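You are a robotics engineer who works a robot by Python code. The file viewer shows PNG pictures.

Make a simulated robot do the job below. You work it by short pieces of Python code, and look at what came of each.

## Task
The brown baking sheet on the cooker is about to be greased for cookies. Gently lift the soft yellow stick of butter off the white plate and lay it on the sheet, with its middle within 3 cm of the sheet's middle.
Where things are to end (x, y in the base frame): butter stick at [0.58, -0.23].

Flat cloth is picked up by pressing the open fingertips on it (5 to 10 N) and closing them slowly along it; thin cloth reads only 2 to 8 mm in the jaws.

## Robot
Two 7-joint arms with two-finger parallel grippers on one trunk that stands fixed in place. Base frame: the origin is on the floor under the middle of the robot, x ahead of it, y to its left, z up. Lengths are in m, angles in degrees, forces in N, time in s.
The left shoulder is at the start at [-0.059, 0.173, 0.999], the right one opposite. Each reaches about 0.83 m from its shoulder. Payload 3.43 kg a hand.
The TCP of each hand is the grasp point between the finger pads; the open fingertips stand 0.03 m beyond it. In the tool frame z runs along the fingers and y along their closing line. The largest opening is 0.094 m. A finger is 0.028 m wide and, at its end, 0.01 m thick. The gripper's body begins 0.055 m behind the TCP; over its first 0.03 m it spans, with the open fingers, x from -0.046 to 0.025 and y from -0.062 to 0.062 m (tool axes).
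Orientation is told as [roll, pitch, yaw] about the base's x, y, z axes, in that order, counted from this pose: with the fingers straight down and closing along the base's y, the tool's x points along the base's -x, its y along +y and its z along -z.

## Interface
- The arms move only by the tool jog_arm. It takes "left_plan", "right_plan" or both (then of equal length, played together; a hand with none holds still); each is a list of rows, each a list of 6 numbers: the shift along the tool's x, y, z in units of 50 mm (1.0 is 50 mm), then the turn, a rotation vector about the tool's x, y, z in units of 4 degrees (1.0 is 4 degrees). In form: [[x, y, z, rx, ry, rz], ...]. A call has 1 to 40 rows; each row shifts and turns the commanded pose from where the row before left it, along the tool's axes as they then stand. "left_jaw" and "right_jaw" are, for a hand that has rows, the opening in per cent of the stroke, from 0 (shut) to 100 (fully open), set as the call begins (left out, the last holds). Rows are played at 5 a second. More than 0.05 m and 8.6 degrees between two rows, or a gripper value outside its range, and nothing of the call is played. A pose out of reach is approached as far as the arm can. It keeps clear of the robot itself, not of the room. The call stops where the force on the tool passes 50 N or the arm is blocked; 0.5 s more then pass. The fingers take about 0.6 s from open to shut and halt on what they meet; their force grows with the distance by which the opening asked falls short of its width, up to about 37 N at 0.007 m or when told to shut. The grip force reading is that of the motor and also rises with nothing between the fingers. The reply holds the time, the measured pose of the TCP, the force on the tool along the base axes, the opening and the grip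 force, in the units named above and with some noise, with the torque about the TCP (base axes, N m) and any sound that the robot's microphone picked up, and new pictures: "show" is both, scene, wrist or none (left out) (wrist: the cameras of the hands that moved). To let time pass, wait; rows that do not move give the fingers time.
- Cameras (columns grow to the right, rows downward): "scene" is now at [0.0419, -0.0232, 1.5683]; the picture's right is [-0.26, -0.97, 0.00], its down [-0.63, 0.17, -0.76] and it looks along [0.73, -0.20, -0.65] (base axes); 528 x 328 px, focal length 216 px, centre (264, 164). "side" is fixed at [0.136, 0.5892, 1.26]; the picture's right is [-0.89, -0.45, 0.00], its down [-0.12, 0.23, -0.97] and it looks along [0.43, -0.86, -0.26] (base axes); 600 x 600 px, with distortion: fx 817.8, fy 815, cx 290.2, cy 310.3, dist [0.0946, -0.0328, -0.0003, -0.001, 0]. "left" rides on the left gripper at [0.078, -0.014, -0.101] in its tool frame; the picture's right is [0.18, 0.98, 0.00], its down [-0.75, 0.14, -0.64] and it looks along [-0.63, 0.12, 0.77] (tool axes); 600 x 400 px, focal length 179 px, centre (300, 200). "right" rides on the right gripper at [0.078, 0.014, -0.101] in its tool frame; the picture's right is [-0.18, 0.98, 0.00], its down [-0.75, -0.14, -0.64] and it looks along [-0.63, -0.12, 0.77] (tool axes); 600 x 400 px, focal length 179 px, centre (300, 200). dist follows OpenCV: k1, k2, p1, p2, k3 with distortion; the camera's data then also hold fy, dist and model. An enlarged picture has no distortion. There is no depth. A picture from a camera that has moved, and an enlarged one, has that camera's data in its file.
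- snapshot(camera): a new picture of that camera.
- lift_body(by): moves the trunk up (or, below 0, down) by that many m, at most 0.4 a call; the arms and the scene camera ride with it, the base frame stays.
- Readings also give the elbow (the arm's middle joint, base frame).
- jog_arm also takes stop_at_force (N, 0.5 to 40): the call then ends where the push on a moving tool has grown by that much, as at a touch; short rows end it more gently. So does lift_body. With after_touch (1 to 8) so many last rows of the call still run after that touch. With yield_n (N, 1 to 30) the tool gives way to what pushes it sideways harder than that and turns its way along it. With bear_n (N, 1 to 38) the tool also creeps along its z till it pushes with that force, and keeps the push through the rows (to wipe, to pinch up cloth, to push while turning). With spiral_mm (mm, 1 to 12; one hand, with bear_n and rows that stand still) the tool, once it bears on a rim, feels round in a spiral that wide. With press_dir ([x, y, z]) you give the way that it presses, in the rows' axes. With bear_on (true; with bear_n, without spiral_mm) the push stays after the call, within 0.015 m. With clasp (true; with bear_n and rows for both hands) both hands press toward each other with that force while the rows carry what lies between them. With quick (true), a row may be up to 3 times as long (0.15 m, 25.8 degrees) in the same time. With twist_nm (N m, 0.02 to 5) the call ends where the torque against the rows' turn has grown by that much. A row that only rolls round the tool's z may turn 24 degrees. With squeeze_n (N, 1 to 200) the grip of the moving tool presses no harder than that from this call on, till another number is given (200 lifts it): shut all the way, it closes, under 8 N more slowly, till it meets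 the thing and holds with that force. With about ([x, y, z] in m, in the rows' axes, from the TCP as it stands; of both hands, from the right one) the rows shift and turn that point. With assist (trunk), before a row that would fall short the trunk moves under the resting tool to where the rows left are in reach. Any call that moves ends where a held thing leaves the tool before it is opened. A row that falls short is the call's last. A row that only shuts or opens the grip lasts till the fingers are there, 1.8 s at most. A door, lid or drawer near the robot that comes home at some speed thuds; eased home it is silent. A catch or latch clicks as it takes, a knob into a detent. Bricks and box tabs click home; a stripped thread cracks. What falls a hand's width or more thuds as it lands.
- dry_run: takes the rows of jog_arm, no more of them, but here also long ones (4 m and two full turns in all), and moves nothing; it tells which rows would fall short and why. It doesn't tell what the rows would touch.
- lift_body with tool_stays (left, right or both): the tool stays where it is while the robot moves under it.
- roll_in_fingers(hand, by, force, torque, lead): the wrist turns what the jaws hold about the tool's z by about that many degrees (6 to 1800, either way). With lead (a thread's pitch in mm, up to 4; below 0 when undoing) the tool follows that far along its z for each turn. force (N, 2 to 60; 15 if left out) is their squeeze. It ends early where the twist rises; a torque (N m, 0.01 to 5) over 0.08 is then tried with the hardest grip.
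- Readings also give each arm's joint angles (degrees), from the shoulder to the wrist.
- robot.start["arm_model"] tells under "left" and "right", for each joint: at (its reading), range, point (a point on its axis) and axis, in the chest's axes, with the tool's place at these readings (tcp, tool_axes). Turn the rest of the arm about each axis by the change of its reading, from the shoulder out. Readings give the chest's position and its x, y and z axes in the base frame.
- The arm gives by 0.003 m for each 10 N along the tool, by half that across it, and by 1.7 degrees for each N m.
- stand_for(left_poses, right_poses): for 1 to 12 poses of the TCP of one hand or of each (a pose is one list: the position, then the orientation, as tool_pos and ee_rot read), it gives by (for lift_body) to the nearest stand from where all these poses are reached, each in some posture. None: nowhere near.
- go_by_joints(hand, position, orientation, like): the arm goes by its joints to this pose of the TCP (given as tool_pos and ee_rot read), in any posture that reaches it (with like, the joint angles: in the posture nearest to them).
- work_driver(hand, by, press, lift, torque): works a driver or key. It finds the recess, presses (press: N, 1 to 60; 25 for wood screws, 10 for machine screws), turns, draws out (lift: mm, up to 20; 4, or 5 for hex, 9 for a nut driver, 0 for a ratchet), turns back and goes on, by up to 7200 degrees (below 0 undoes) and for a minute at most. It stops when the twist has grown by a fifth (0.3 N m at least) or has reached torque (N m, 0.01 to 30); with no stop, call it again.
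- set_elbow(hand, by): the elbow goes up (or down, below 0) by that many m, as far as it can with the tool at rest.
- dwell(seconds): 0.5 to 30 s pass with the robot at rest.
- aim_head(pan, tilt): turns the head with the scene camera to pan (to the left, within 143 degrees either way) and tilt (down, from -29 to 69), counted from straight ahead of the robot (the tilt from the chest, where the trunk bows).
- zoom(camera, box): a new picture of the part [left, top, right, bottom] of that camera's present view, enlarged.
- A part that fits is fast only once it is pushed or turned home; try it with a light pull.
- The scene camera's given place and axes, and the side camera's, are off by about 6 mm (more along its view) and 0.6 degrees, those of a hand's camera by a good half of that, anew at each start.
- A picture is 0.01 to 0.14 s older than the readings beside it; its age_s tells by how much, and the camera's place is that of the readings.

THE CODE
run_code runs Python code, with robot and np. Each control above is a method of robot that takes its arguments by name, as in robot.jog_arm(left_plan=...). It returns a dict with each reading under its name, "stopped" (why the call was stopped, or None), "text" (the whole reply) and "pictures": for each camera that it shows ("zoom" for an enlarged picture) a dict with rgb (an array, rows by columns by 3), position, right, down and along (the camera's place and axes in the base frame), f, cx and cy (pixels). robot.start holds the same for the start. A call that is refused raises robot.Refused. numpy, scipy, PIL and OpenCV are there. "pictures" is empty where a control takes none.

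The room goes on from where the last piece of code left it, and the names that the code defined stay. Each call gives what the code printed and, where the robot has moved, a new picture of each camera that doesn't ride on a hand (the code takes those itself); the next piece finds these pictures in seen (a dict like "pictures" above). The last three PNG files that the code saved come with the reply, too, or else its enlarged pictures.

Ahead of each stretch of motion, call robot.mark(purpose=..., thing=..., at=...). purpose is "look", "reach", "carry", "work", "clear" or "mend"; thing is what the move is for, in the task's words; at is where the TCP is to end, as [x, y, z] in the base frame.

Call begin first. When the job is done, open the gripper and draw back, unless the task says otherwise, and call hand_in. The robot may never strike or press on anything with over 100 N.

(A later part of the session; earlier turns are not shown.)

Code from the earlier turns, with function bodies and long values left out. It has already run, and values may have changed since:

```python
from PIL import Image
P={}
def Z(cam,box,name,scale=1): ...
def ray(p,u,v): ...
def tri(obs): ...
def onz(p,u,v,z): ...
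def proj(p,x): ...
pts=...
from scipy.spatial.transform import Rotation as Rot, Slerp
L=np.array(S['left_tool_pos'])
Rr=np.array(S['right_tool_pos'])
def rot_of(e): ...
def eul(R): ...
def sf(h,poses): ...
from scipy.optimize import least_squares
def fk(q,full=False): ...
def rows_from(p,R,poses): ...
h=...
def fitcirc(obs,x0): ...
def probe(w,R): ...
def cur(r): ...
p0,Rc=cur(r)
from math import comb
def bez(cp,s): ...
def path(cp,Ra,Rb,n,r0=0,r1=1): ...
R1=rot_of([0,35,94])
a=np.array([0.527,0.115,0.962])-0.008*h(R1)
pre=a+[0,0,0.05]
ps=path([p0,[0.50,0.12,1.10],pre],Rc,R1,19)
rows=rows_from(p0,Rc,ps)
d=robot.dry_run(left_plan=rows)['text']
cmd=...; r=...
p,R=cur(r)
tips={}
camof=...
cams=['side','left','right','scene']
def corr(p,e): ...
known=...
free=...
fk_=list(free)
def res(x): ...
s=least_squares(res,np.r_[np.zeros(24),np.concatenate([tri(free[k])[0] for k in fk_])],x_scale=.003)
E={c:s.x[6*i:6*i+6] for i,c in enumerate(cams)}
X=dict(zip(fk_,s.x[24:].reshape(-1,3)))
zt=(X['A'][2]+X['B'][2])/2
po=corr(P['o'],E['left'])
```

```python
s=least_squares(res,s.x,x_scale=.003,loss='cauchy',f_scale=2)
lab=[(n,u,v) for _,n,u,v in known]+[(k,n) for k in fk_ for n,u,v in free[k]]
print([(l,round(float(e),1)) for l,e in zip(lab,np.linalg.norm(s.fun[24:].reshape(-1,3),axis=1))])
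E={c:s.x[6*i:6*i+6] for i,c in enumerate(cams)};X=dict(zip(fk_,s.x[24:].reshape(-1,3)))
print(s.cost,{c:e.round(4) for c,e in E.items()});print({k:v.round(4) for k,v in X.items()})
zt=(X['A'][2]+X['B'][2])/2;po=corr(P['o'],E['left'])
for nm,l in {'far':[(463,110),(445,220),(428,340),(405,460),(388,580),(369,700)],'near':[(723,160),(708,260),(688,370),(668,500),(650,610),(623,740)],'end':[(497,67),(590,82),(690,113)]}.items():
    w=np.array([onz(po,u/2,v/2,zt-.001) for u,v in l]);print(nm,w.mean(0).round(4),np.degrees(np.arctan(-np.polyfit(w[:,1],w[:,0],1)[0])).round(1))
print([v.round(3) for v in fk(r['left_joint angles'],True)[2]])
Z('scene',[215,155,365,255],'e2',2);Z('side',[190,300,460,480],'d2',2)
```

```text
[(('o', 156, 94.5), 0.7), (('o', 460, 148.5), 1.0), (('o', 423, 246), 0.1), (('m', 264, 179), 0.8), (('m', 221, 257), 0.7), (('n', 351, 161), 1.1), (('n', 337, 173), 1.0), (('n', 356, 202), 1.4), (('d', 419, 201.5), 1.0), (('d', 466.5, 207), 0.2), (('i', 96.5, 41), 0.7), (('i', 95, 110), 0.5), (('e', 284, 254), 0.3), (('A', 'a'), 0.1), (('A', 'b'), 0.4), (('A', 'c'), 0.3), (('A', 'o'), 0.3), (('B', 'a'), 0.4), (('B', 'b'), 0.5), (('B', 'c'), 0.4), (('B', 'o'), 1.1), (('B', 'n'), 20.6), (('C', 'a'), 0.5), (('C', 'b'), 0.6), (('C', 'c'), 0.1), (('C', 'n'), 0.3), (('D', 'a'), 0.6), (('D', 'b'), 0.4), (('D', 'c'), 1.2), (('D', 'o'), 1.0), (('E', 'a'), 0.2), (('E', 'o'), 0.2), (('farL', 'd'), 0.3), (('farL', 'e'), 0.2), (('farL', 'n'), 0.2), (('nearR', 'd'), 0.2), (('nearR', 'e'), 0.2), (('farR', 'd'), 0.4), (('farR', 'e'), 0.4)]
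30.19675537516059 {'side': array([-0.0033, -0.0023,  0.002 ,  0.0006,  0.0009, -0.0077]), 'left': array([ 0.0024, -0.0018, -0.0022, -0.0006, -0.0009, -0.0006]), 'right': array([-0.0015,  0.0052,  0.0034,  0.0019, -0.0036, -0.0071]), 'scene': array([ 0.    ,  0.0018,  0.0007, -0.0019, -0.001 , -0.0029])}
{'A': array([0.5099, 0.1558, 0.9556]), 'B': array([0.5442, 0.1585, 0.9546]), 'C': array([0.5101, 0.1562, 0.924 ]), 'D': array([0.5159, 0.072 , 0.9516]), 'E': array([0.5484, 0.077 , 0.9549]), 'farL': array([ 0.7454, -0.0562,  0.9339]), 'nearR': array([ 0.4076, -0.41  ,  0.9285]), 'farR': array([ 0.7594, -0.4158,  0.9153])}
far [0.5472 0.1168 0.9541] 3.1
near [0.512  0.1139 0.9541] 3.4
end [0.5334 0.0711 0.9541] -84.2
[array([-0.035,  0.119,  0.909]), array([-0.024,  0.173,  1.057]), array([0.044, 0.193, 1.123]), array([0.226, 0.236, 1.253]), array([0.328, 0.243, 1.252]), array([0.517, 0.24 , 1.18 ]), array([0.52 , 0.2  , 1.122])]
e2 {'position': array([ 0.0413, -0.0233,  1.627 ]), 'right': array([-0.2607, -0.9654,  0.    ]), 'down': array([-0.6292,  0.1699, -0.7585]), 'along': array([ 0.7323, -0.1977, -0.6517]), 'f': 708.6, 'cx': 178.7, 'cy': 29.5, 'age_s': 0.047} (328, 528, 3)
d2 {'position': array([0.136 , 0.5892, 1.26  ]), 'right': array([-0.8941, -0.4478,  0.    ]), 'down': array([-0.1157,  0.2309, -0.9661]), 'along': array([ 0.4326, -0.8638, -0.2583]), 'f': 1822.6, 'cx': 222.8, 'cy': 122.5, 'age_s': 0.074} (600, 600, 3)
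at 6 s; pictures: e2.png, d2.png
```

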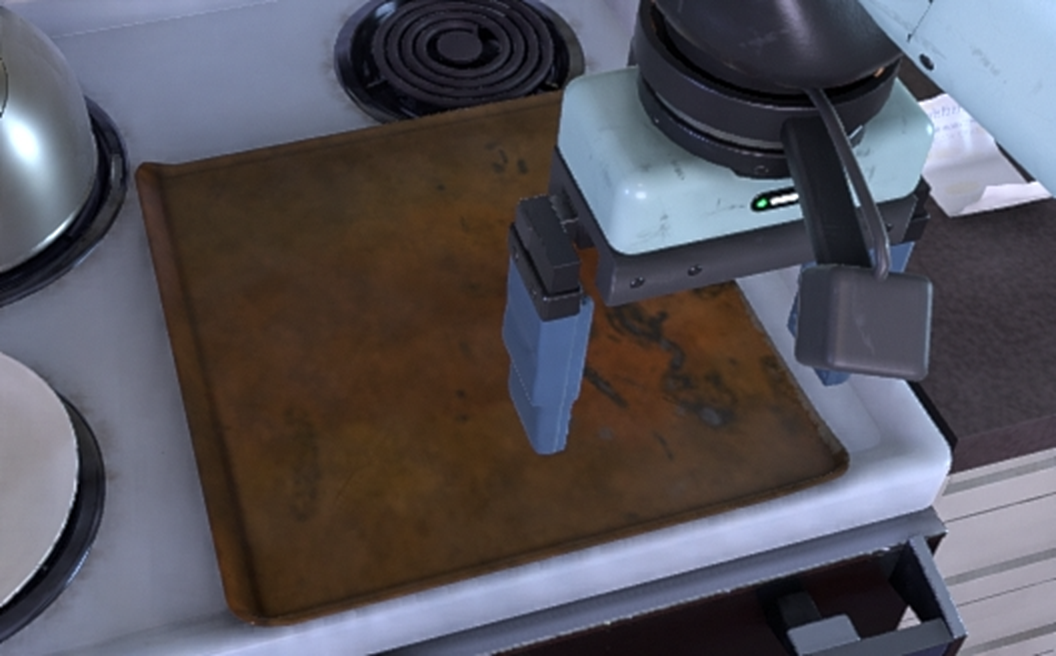

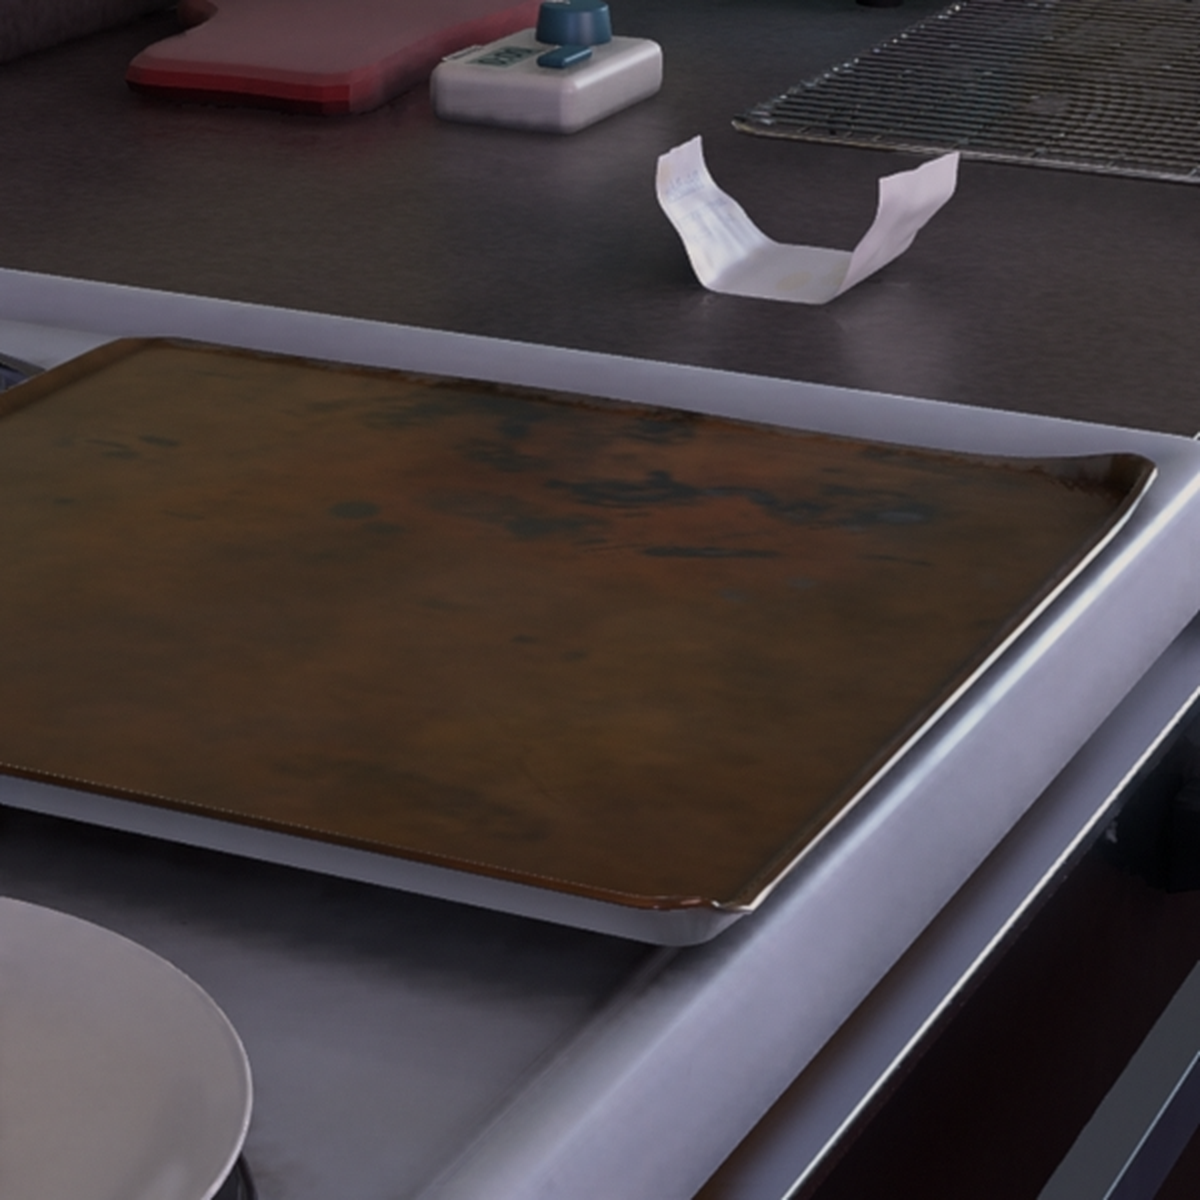

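```python
camof.update(e2='scene',d2='side')
def tric(obs):
    o2=[]
    for n,u,v in obs: P[n+'_c']=corr(P[n],E[camof[n]]);o2.append((n+'_c',u/2,v/2))
    return tri(o2)
for o in [[('e2',463,393),('d2',523,639)],[('e2',462,416),('d2',573,656)],[('e2',440,187),('d2',66,501)],[('e2',605,433),('d2',800,584)],[('e2',711,415),('d2',900,516)],[('e2',523,166),('d2',160,441)]]: print('sheet',tric(o))
R1=rot_of([0,35,93.3]);B0=np.array([0.5296,0.1148,0.9605]);a=B0-0.008*h(R1)
robot.mark(purpose='reach',thing='butter stick',at=[float(v) for v in a])
ps=path([cmd[0],a+[0,0,0.025],a],cmd[1],R1,7,0,0.6)
r=robot.jog_arm(left_plan=rows_from(*cmd,ps),stop_at_force=4,show='wrist');print(r['text']);print(a)
cmd=(a,R1)
Z('left',[200,110,400,243],'o2',2);Z('side',[0,380,220,600],'m2',2);Z('scene',[60,150,260,275],'n2',2)
```

```text
sheet (array([ 0.5196, -0.2178,  0.9181]), [0.0001, 0.0001])
sheet (array([ 0.5031, -0.212 ,  0.9187]), [0.0006, 0.0006])
sheet (array([ 0.685 , -0.2559,  0.9185]), [0.0011, 0.0011])
sheet (array([ 0.4707, -0.2891,  0.9187]), [0.0004, 0.0004])
sheet (array([ 0.4657, -0.3543,  0.9191]), [0.0007, 0.0007])
sheet (array([ 0.6909, -0.3187,  0.9175]), [0.0008, 0.0008])
time: 8.4
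left_tool_pos: [0.527, 0.1229, 0.9606]
left_ee_rot: [-0.2, 34.8, 93.4]
left_ft_force: [-0.1, -0.3, -0.5]
left_ft_torque: [-0.01, 0.01, 0.01]
left_width: 0.064
left_grasp_force: 0.0
left_joint angles: [-3.2, 43.9, -10.2, 68.8, 24.7, 64.8, 77.1]
left_elbow: [0.2415, 0.2369, 1.236]
right_tool_pos: [0.2992, -0.2068, 1.2511]
right_ee_rot: [0.0, -0.1, -0.1]
right_ft_force: [-0.5, -0.1, -0.7]
right_ft_torque: [0.0, -0.01, -0.01]
right_width: 0.0939
right_grasp_force: 0.0
right_joint angles: [-3.0, -2.1, 17.4, 82.4, -20.1, 101.6, 15.9]
right_elbow: [0.0224, -0.2768, 1.3624]
left joints allow a turn about the tool's z of: [290.0, -110.0]
trunk travel left (down, up): [-0.331, 0.005]
chest position: [-0.0531, -0.0007, 1.0599]
chest axes: [[0.9971, 0.0, -0.0764], [0.0, 1.0, 0.0], [0.0764, 0.0, 0.9971]]
head pan, tilt: [-15.1, 40.7]
[0.52913949 0.12278673 0.9605    ]
o2 {'position': array([0.541 , 0.1183, 1.0879]), 'right': array([-0.9717, -0.2129,  0.1026]), 'down': array([-0.2032,  0.9744,  0.096 ]), 'along': array([-0.1204,  0.0724, -0.9901]), 'f': 537.7, 'cx': 300.0, 'cy': 270.5, 'age_s': 0.02} (400, 600, 3)
m2 {'position': array([0.136 , 0.5892, 1.26  ]), 'right': array([-0.8941, -0.4478,  0.    ]), 'down': array([-0.1157,  0.2309, -0.9661]), 'along': array([ 0.4326, -0.8638, -0.2583]), 'f': 2248.2, 'cx': 788.9, 'cy': -190.0, 'age_s': 0.062} (600, 600, 3)
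n2 {'position': array([ 0.0413, -0.0232,  1.627 ]), 'right': array([-0.2607, -0.9654,  0.    ]), 'down': array([-0.6292,  0.1699, -0.7585]), 'along': array([ 0.7322, -0.1977, -0.6517]), 'f': 566.9, 'cx': 536.9, 'cy': 36.7, 'age_s': 0.035} (328, 528, 3)
at 8 s; pictures: scene, side, o2.png, m2.png, n2.png
```

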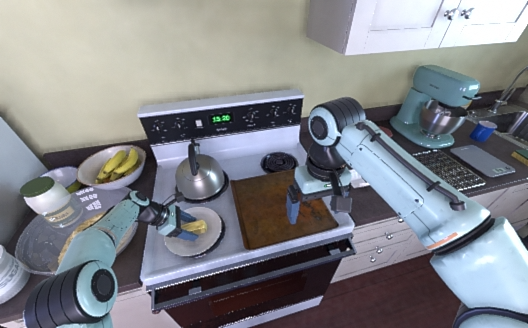

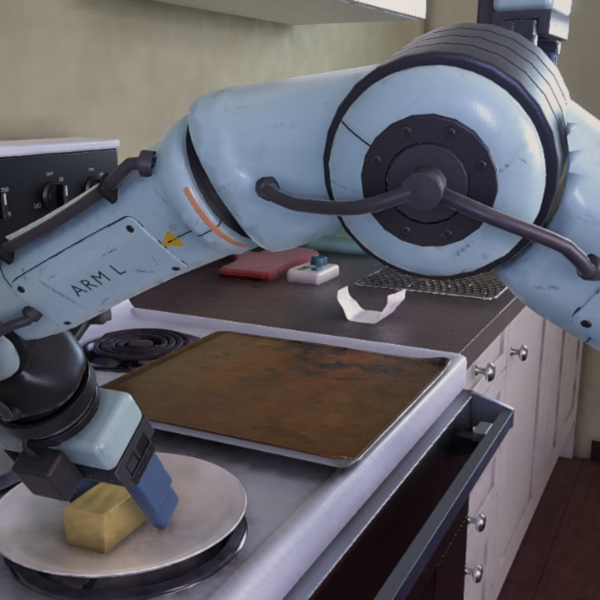

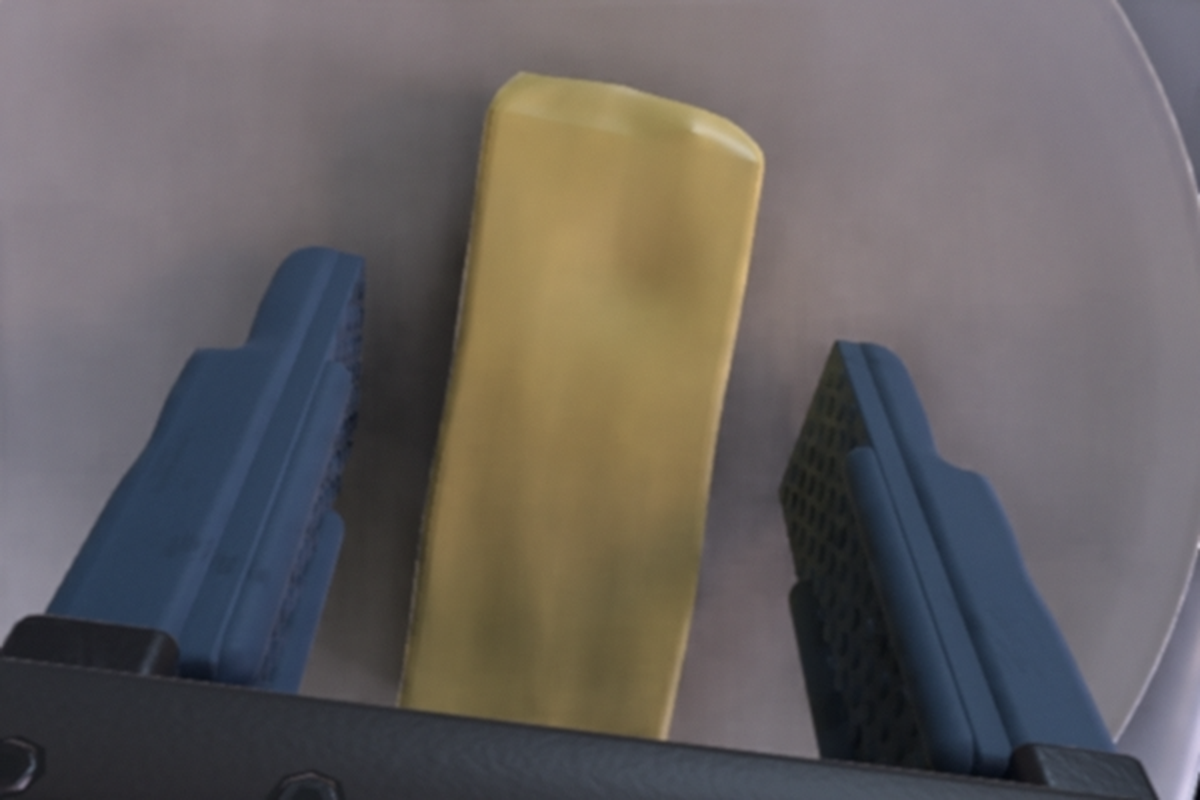

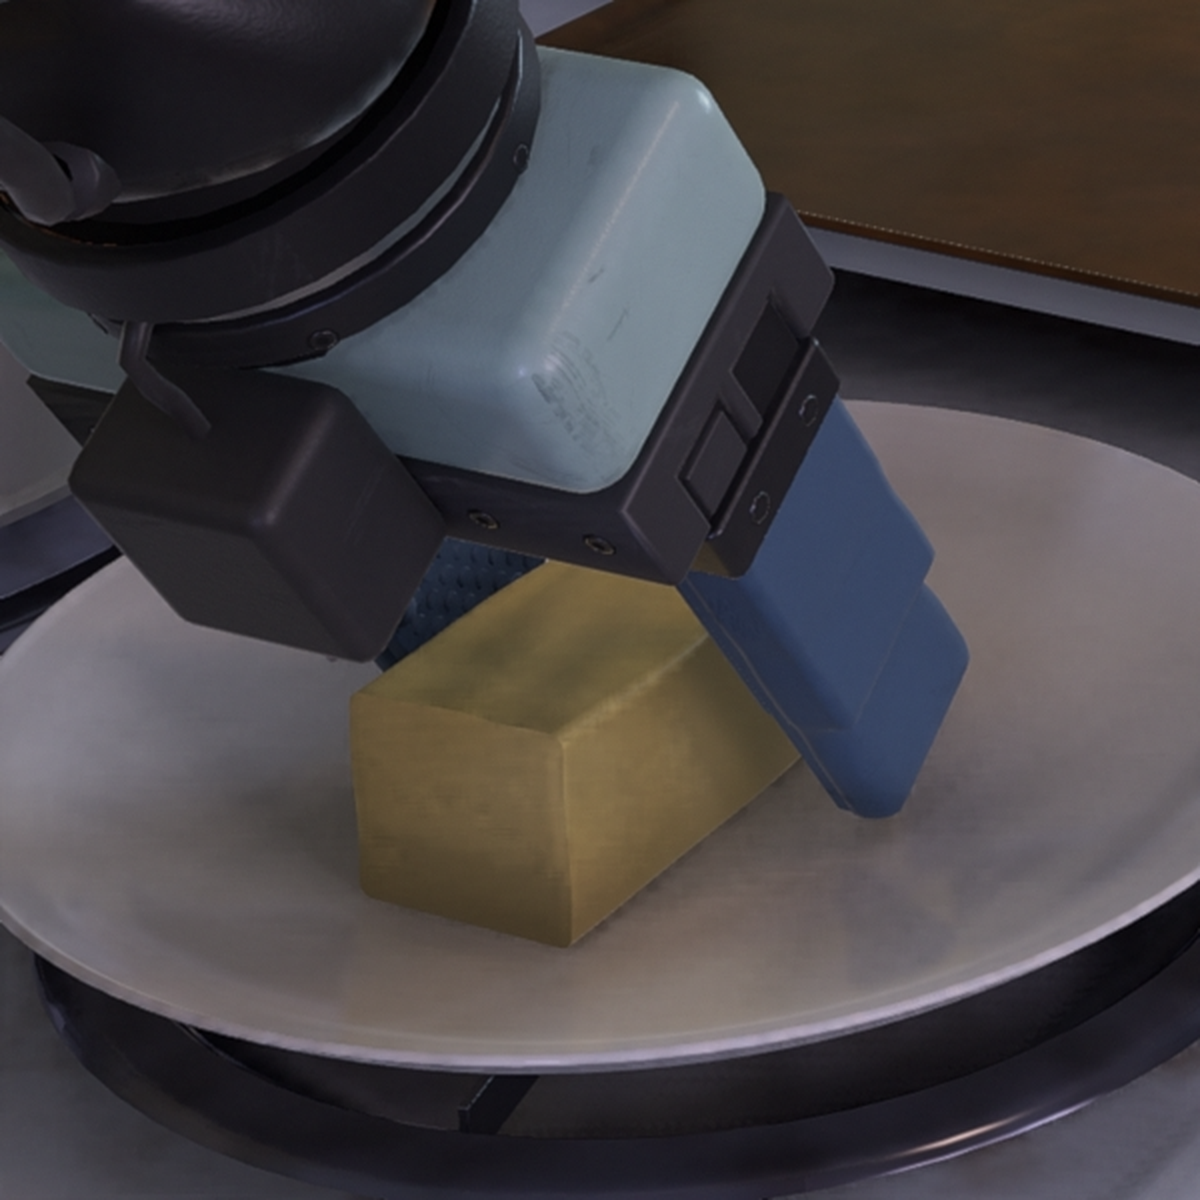

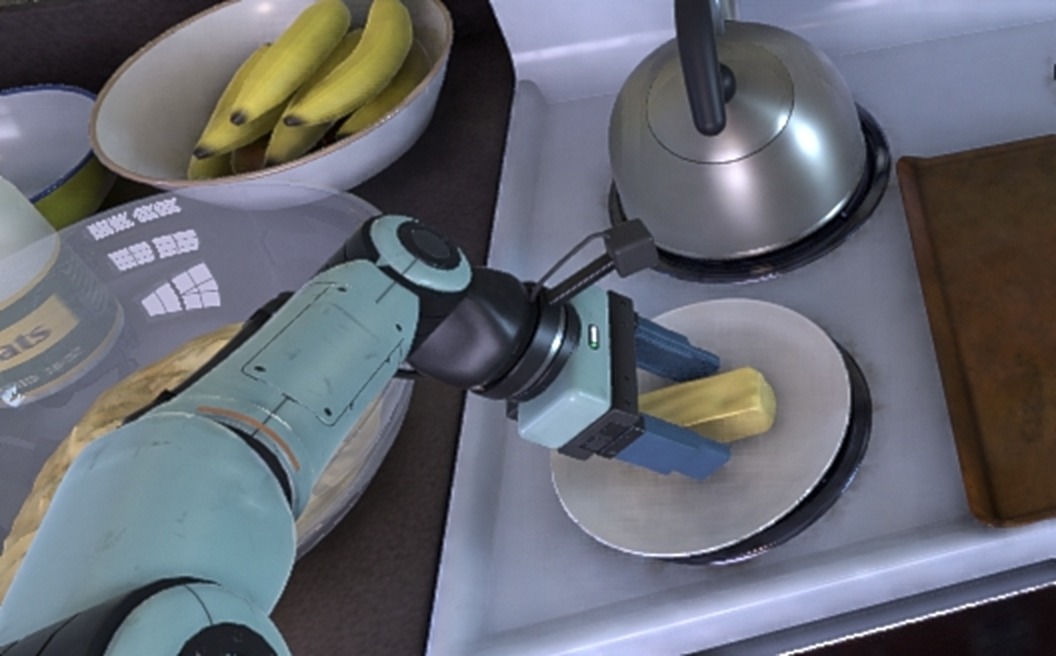

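```python
a2=a+[0.0015,0,0]
robot.mark(purpose='reach',thing='butter stick',at=[float(v) for v in a])
r=robot.jog_arm(left_plan=rows_from(*cmd,[(a2,R1)])+[[0]*6]*7,left_jaw=0,squeeze_n=4,show='wrist');print(r['text'])
cmd=(a2,R1)
Z('left',[200,110,400,243],'o3',2);Z('side',[0,380,220,600],'m3',1)
```

```text
time: 10.3
left_tool_pos: [0.5294, 0.1227, 0.9613]
left_ee_rot: [-0.2, 34.9, 93.1]
left_ft_force: [-0.8, 0.5, 1.0]
left_mean force: [-0.34, -0.01, -0.04]
left_ft_torque: [0.01, -0.01, -0.01]
left_width: 0.0377
left_grasp_force: 3.2
left_joint angles: [-3.1, 44.5, -10.1, 67.7, 24.6, 65.5, 77.2]
left_elbow: [0.2393, 0.2372, 1.2343]
right_tool_pos: [0.2991, -0.2068, 1.2512]
right_ee_rot: [0.0, -0.1, -0.1]
right_ft_force: [-0.8, 0.3, -1.1]
right_mean force: [-0.11, 0.03, 0.09]
right_ft_torque: [0.03, -0.02, 0.0]
right_width: 0.0939
right_grasp_force: 0.1
right_joint angles: [-3.0, -2.1, 17.4, 82.4, -20.1, 101.6, 15.9]
right_elbow: [0.0224, -0.2768, 1.3624]
left joints allow a turn about the tool's z of: [290.0, -110.0]
trunk travel left (down, up): [-0.331, 0.005]
chest position: [-0.0533, -0.0007, 1.0599]
chest axes: [[0.9971, 0.0, -0.0762], [0.0, 1.0, 0.0], [0.0762, 0.0, 0.9971]]
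head pan, tilt: [-15.1, 40.7]
o3 {'position': array([0.5434, 0.1176, 1.0876]), 'right': array([-0.9729, -0.2069,  0.1029]), 'down': array([-0.1975,  0.9758,  0.0942]), 'along': array([-0.1199,  0.0714, -0.9902]), 'f': 537.7, 'cx': 300.0, 'cy': 270.5, 'age_s': 0.045} (400, 600, 3)
m3 {'position': array([0.136 , 0.5892, 1.26  ]), 'right': array([-0.8941, -0.4478,  0.    ]), 'down': array([-0.1157,  0.2309, -0.9661]), 'along': array([ 0.4326, -0.8638, -0.2583]), 'f': 2248.2, 'cx': 788.9, 'cy': -190.0, 'age_s': 0.054} (600, 600, 3)
at 10 s; pictures: scene, side, o3.png, m3.png
```

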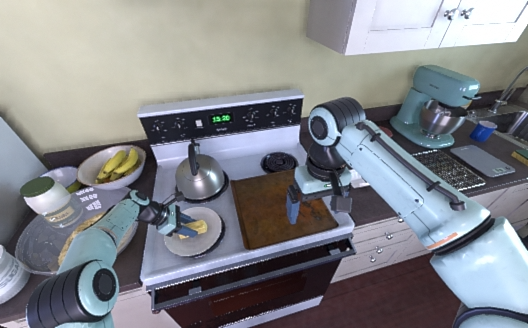

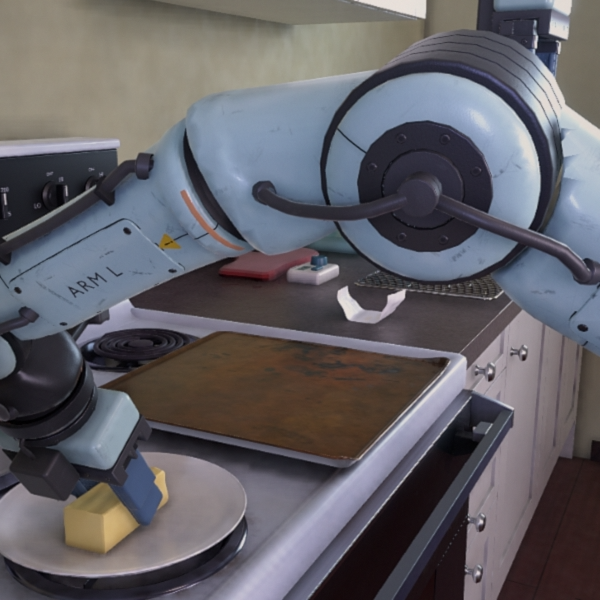

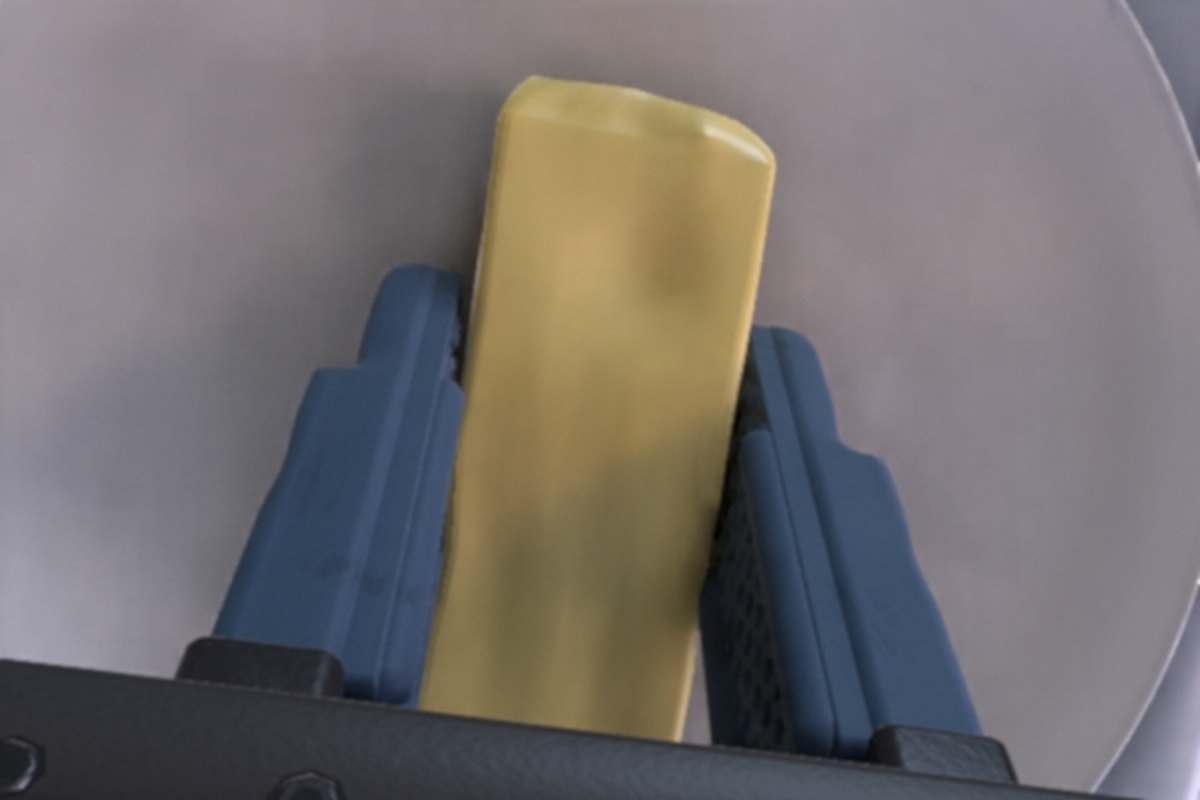

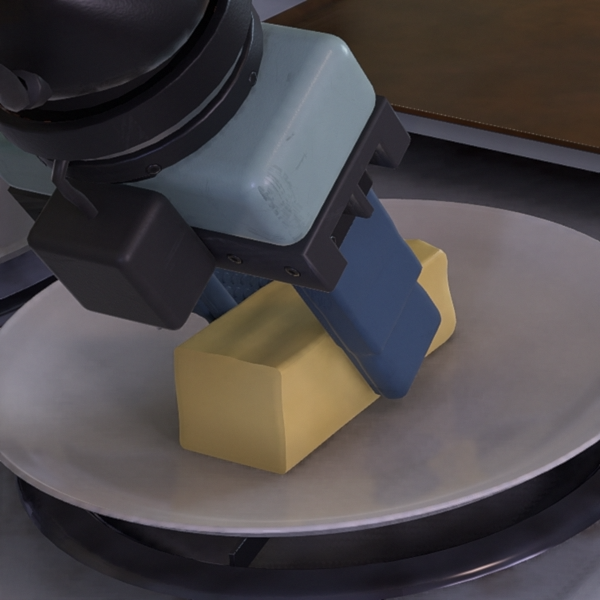

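```python
R2=rot_of([0,35,133]);T=np.array([0.58,-0.233,0.9555]);b=T-0.008*h(R2)
robot.mark(purpose='carry',thing='butter stick',at=[float(v) for v in b])
u=a2+[0,-0.003,0.035]
r=robot.jog_arm(left_plan=rows_from(*cmd,path([a2,a2+[0,0,0.018],u],R1,R1,6)),show='wrist');print(r['text'])
cmd=(u,R1)
Z('left',[200,110,400,243],'o4',2);Z('side',[0,380,220,600],'m4',1)
```

```text
time: 11.9
left_tool_pos: [0.5301, 0.1184, 0.9964]
left_ee_rot: [-0.1, 34.8, 93.1]
left_ft_force: [0.4, 0.8, -0.9]
left_ft_torque: [0.02, 0.03, 0.0]
left_width: 0.035
left_grasp_force: 5.5
left_joint angles: [-4.9, 42.5, -10.6, 65.1, 23.7, 69.4, 80.4]
left_elbow: [0.2323, 0.2305, 1.2447]
right_tool_pos: [0.2993, -0.2068, 1.2511]
right_ee_rot: [0.0, -0.1, -0.1]
right_ft_force: [-0.3, 0.2, 0.3]
right_ft_torque: [0.03, 0.0, 0.04]
right_width: 0.0939
right_grasp_force: 0.0
right_joint angles: [-3.0, -2.1, 17.4, 82.4, -20.1, 101.6, 15.9]
right_elbow: [0.0224, -0.2768, 1.3624]
left joints allow a turn about the tool's z of: [290.0, -100.0]
trunk travel left (down, up): [-0.331, 0.005]
chest position: [-0.0531, -0.0007, 1.0599]
chest axes: [[0.9971, 0.0, -0.0765], [0.0, 1.0, 0.0], [0.0765, 0.0, 0.9971]]
head pan, tilt: [-15.1, 40.7]
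o4 {'position': array([0.5445, 0.1129, 1.1223]), 'right': array([-0.9731, -0.206 ,  0.1031]), 'down': array([-0.1962,  0.9756,  0.098 ]), 'along': array([-0.1208,  0.0752, -0.9898]), 'f': 537.7, 'cx': 300.0, 'cy': 270.5, 'age_s': 0.028} (400, 600, 3)
m4 {'position': array([0.136 , 0.5892, 1.26  ]), 'right': array([-0.8941, -0.4478,  0.    ]), 'down': array([-0.1157,  0.2309, -0.9661]), 'along': array([ 0.4326, -0.8638, -0.2583]), 'f': 2248.2, 'cx': 788.9, 'cy': -190.0, 'age_s': 0.07} (600, 600, 3)
at 12 s; pictures: scene, side, o4.png, m4.png
```

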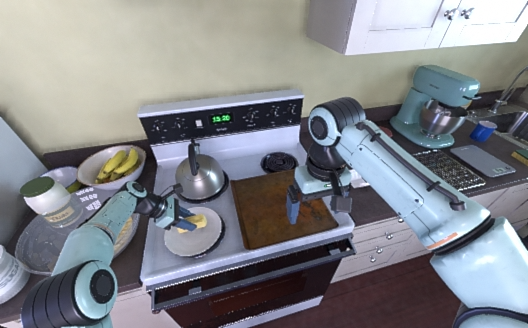

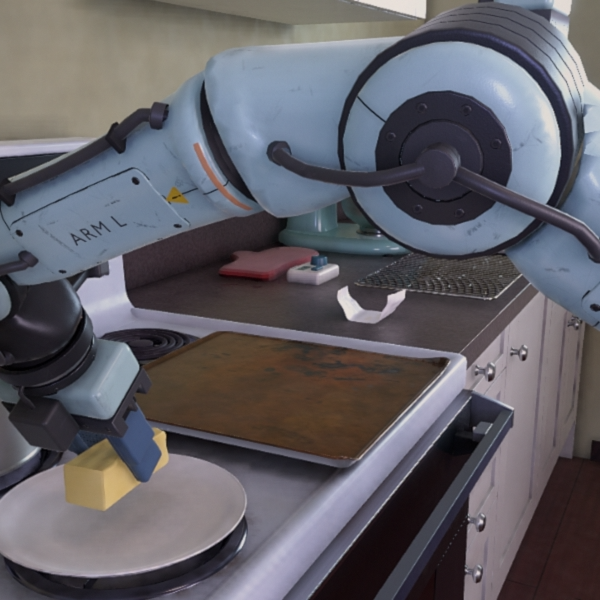

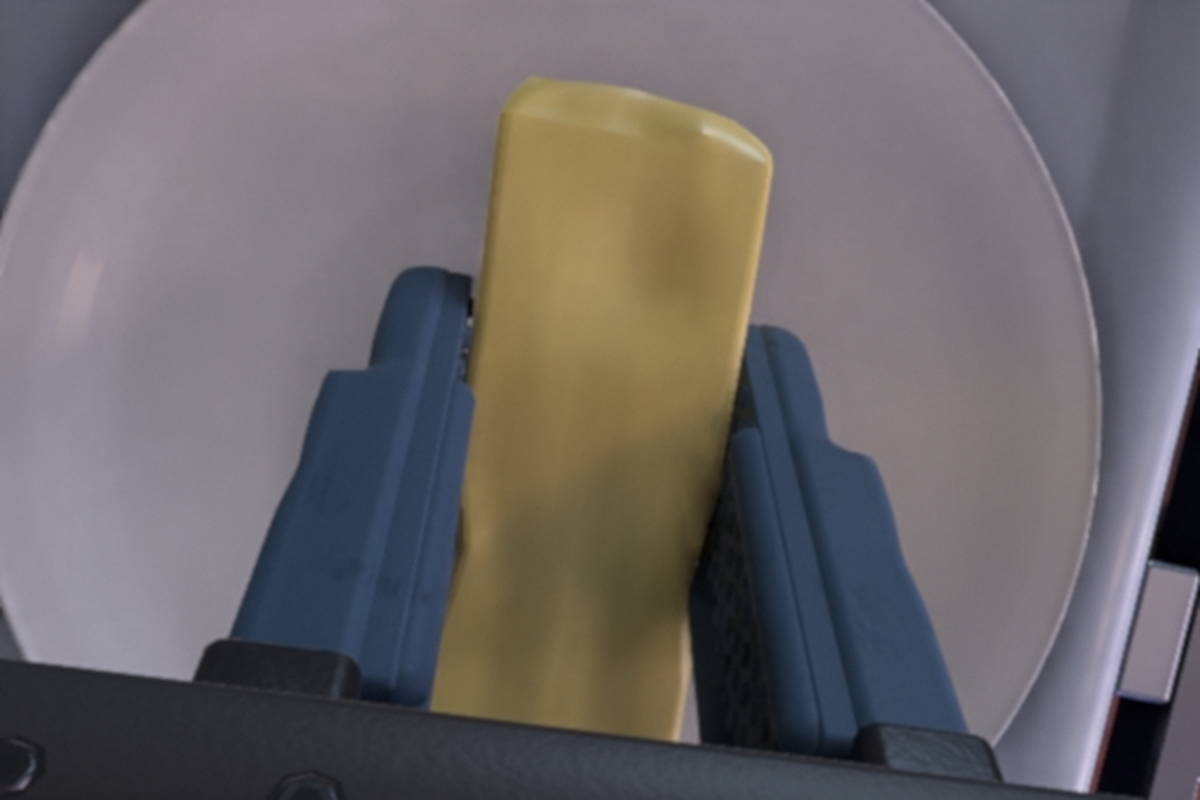

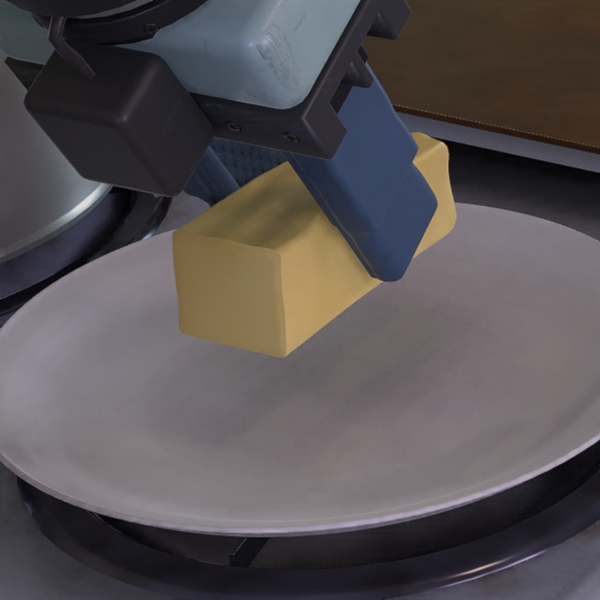

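```python
print(robot.snapshot(camera='left')['text'][:400])
v=b+[0,0,0.012]
ps=path([u,u+[0.005,-0.08,0.015],b+[-0.012,0.03,0.055],v],R1,R2,17,0,0.9)
rows=rows_from(*cmd,ps)
d=robot.dry_run(left_plan=rows+rows_from(v,R2,[(b-[0,0,0.004],R2)]))['text'];print(d)
if d.startswith('every'):
    r=robot.jog_arm(left_plan=rows,show='wrist');print(r['text'])
    cmd=(v,R2);print(v)
    P['l5']=r['pictures']['left'];Image.fromarray(P['l5']['rgb']).resize((1200,800),Image.LANCZOS).save('l5.png')
    Z('left',[200,110,400,243],'o5',2);Z('side',[210,290,350,430],'m5',2)
```

```text
taken
every row is in reach
time: 15.5
left_tool_pos: [0.5745, -0.2276, 0.9679]
left_ee_rot: [0.0, 35.1, 133.1]
left_ft_force: [-0.3, 0.6, -0.6]
left_ft_torque: [-0.01, 0.01, -0.02]
left_width: 0.035
left_grasp_force: 5.5
left_joint angles: [-41.9, 74.2, -29.5, 37.0, 24.0, 45.8, 154.0]
left_elbow: [0.2363, 0.0057, 1.1588]
right_tool_pos: [0.2992, -0.2068, 1.2511]
right_ee_rot: [0.0, -0.1, -0.1]
right_ft_force: [-1.1, -0.6, 0.7]
right_ft_torque: [0.01, 0.0, -0.01]
right_width: 0.0939
right_grasp_force: 0.1
right_joint angles: [-3.0, -2.1, 17.4, 82.4, -20.1, 101.6, 15.9]
right_elbow: [0.0224, -0.2768, 1.3624]
left joints allow a turn about the tool's z of: [350.0, -20.0]
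trunk travel left (down, up): [-0.331, 0.005]
chest position: [-0.0532, -0.0007, 1.0599]
chest axes: [[0.9971, 0.0, -0.0764], [0.0, 1.0, 0.0], [0.0764, 0.0, 0.9971]]
head pan, tilt: [-15.1, 40.7]
[ 0.57454401 -0.22714917  0.9675    ]
o5 {'position': array([ 0.5886, -0.2203,  1.0937]), 'right': array([-0.6142, -0.7818,  0.107 ]), 'down': array([-0.7766,  0.623 ,  0.0941]), 'along': array([-0.1402, -0.0253, -0.9898]), 'f': 537.7, 'cx': 300.0, 'cy': 270.5, 'age_s': 0.025} (400, 600, 3)
m5 {'position': array([0.136 , 0.5892, 1.26  ]), 'right': array([-0.8941, -0.4478,  0.    ]), 'down': array([-0.1157,  0.2309, -0.9661]), 'along': array([ 0.4326, -0.8638, -0.2583]), 'f': 3499.6, 'cx': 343.4, 'cy': 86.9, 'age_s': 0.067} (600, 600, 3)
at 15 s; pictures: scene, side, l5.png, o5.png, m5.png
```

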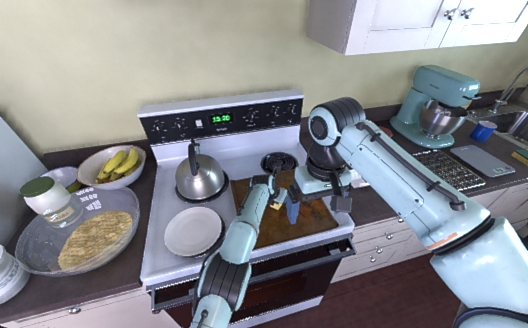

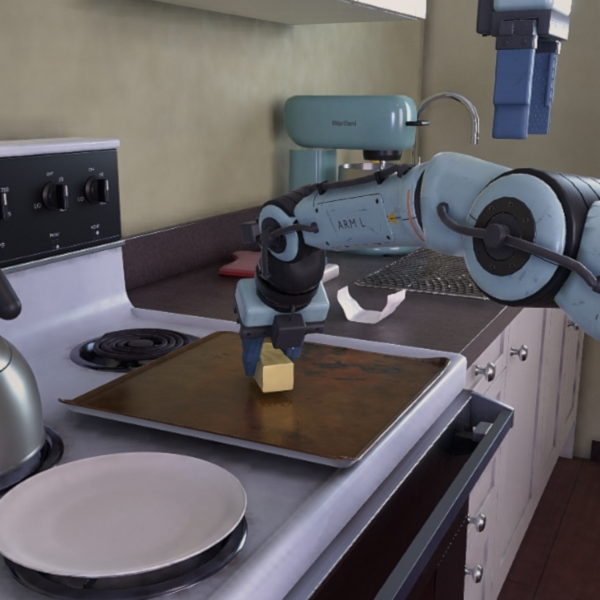

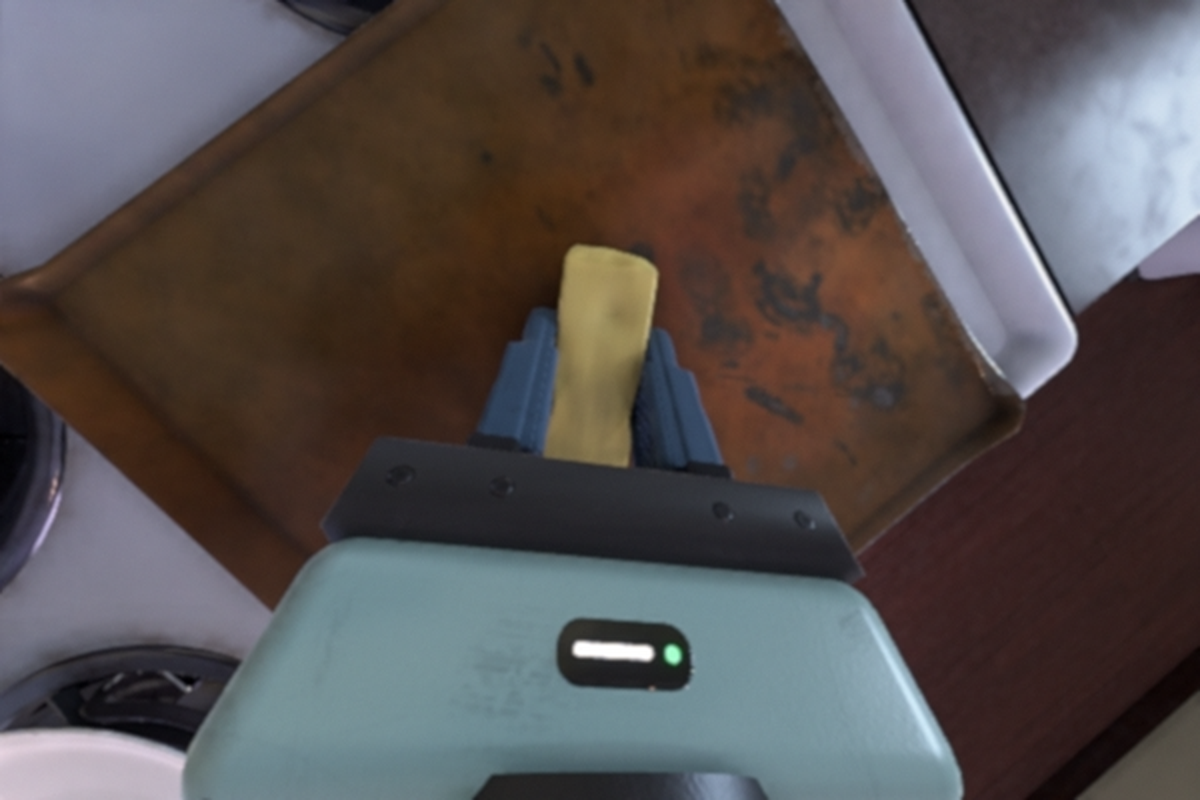

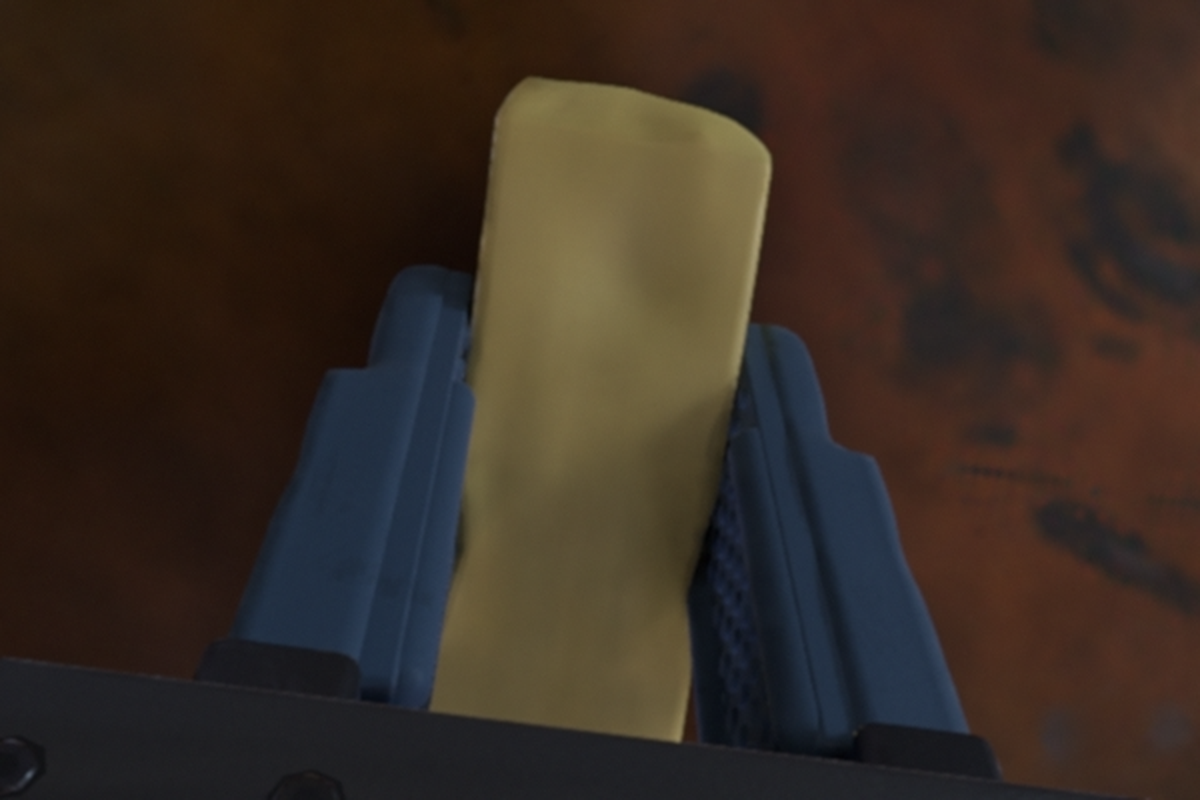

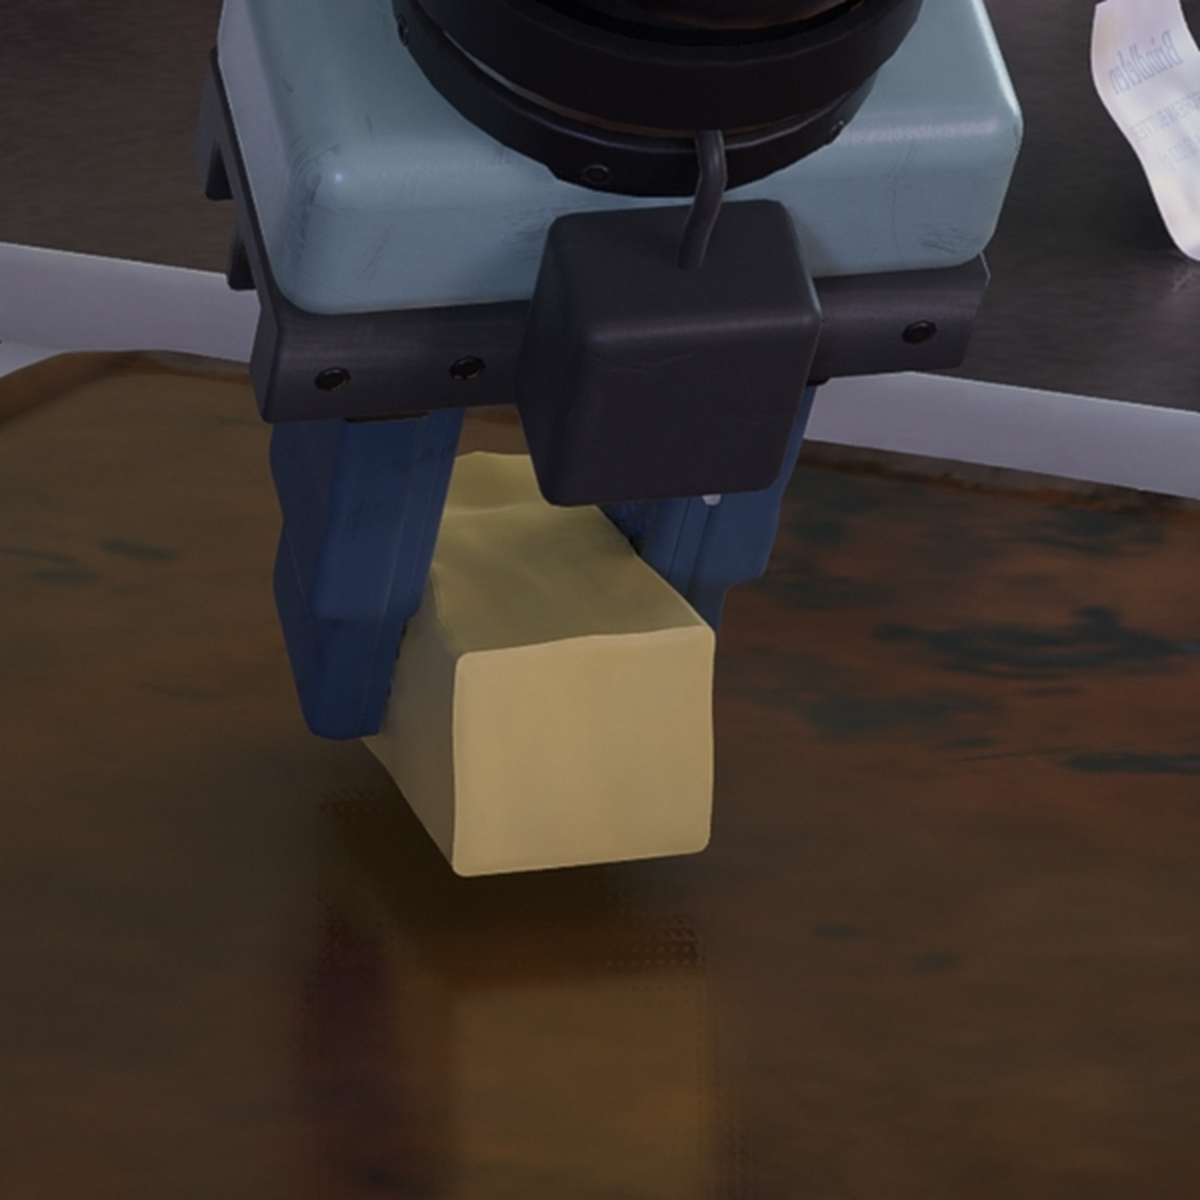

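```python
zs=[0.9645,0.962,0.9605,0.959,0.958,0.957,0.956,0.9553]
ps=[(np.r_[b[:2],z],R2) for z in zs]
r=robot.jog_arm(left_plan=rows_from(*cmd,ps)+[[0]*6]*2,stop_at_force=2.5,show='wrist');print(r['text'])
Z('left',[200,110,400,243],'o6',2);Z('side',[210,290,350,430],'m6',2)
```

```text
time: 17.6
left_tool_pos: [0.5738, -0.2275, 0.9587]
left_ee_rot: [0.0, 35.1, 133.1]
left_ft_force: [0.4, -0.5, -0.3]
left_ft_torque: [0.01, 0.0, 0.01]
left_width: 0.035
left_grasp_force: 6.3
left_joint angles: [-41.9, 74.7, -29.2, 37.9, 24.1, 44.4, 153.6]
left_elbow: [0.2344, 0.0051, 1.1578]
right_tool_pos: [0.2991, -0.2068, 1.2511]
right_ee_rot: [0.0, -0.1, -0.1]
right_ft_force: [0.9, -0.1, 0.9]
right_ft_torque: [0.02, -0.02, -0.01]
right_width: 0.0939
right_grasp_force: 0.1
right_joint angles: [-3.0, -2.1, 17.4, 82.4, -20.1, 101.6, 15.9]
right_elbow: [0.0224, -0.2768, 1.3624]
left joints allow a turn about the tool's z of: [350.0, -20.0]
trunk travel left (down, up): [-0.331, 0.005]
chest position: [-0.0532, -0.0007, 1.0599]
chest axes: [[0.9971, 0.0, -0.0763], [0.0, 1.0, 0.0], [0.0763, 0.0, 0.9971]]
head pan, tilt: [-15.1, 40.7]
stopped in row 8 (left hand): the force on the tool changed by as much as was asked; the commanded pose now lies on the row's line, as far along as the tool got
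o6 {'position': array([ 0.5869, -0.2208,  1.0838]), 'right': array([-0.6142, -0.7821,  0.1049]), 'down': array([-0.7769,  0.6227,  0.0931]), 'along': array([-0.1381, -0.0244, -0.9901]), 'f': 537.7, 'cx': 300.0, 'cy': 270.5, 'age_s': 0.047} (400, 600, 3)
m6 {'position': array([0.136 , 0.5892, 1.26  ]), 'right': array([-0.8941, -0.4478,  0.    ]), 'down': array([-0.1157,  0.2309, -0.9661]), 'along': array([ 0.4326, -0.8638, -0.2583]), 'f': 3499.6, 'cx': 343.4, 'cy': 86.9, 'age_s': 0.055} (600, 600, 3)
at 18 s; pictures: scene, side, o6.png, m6.png
```

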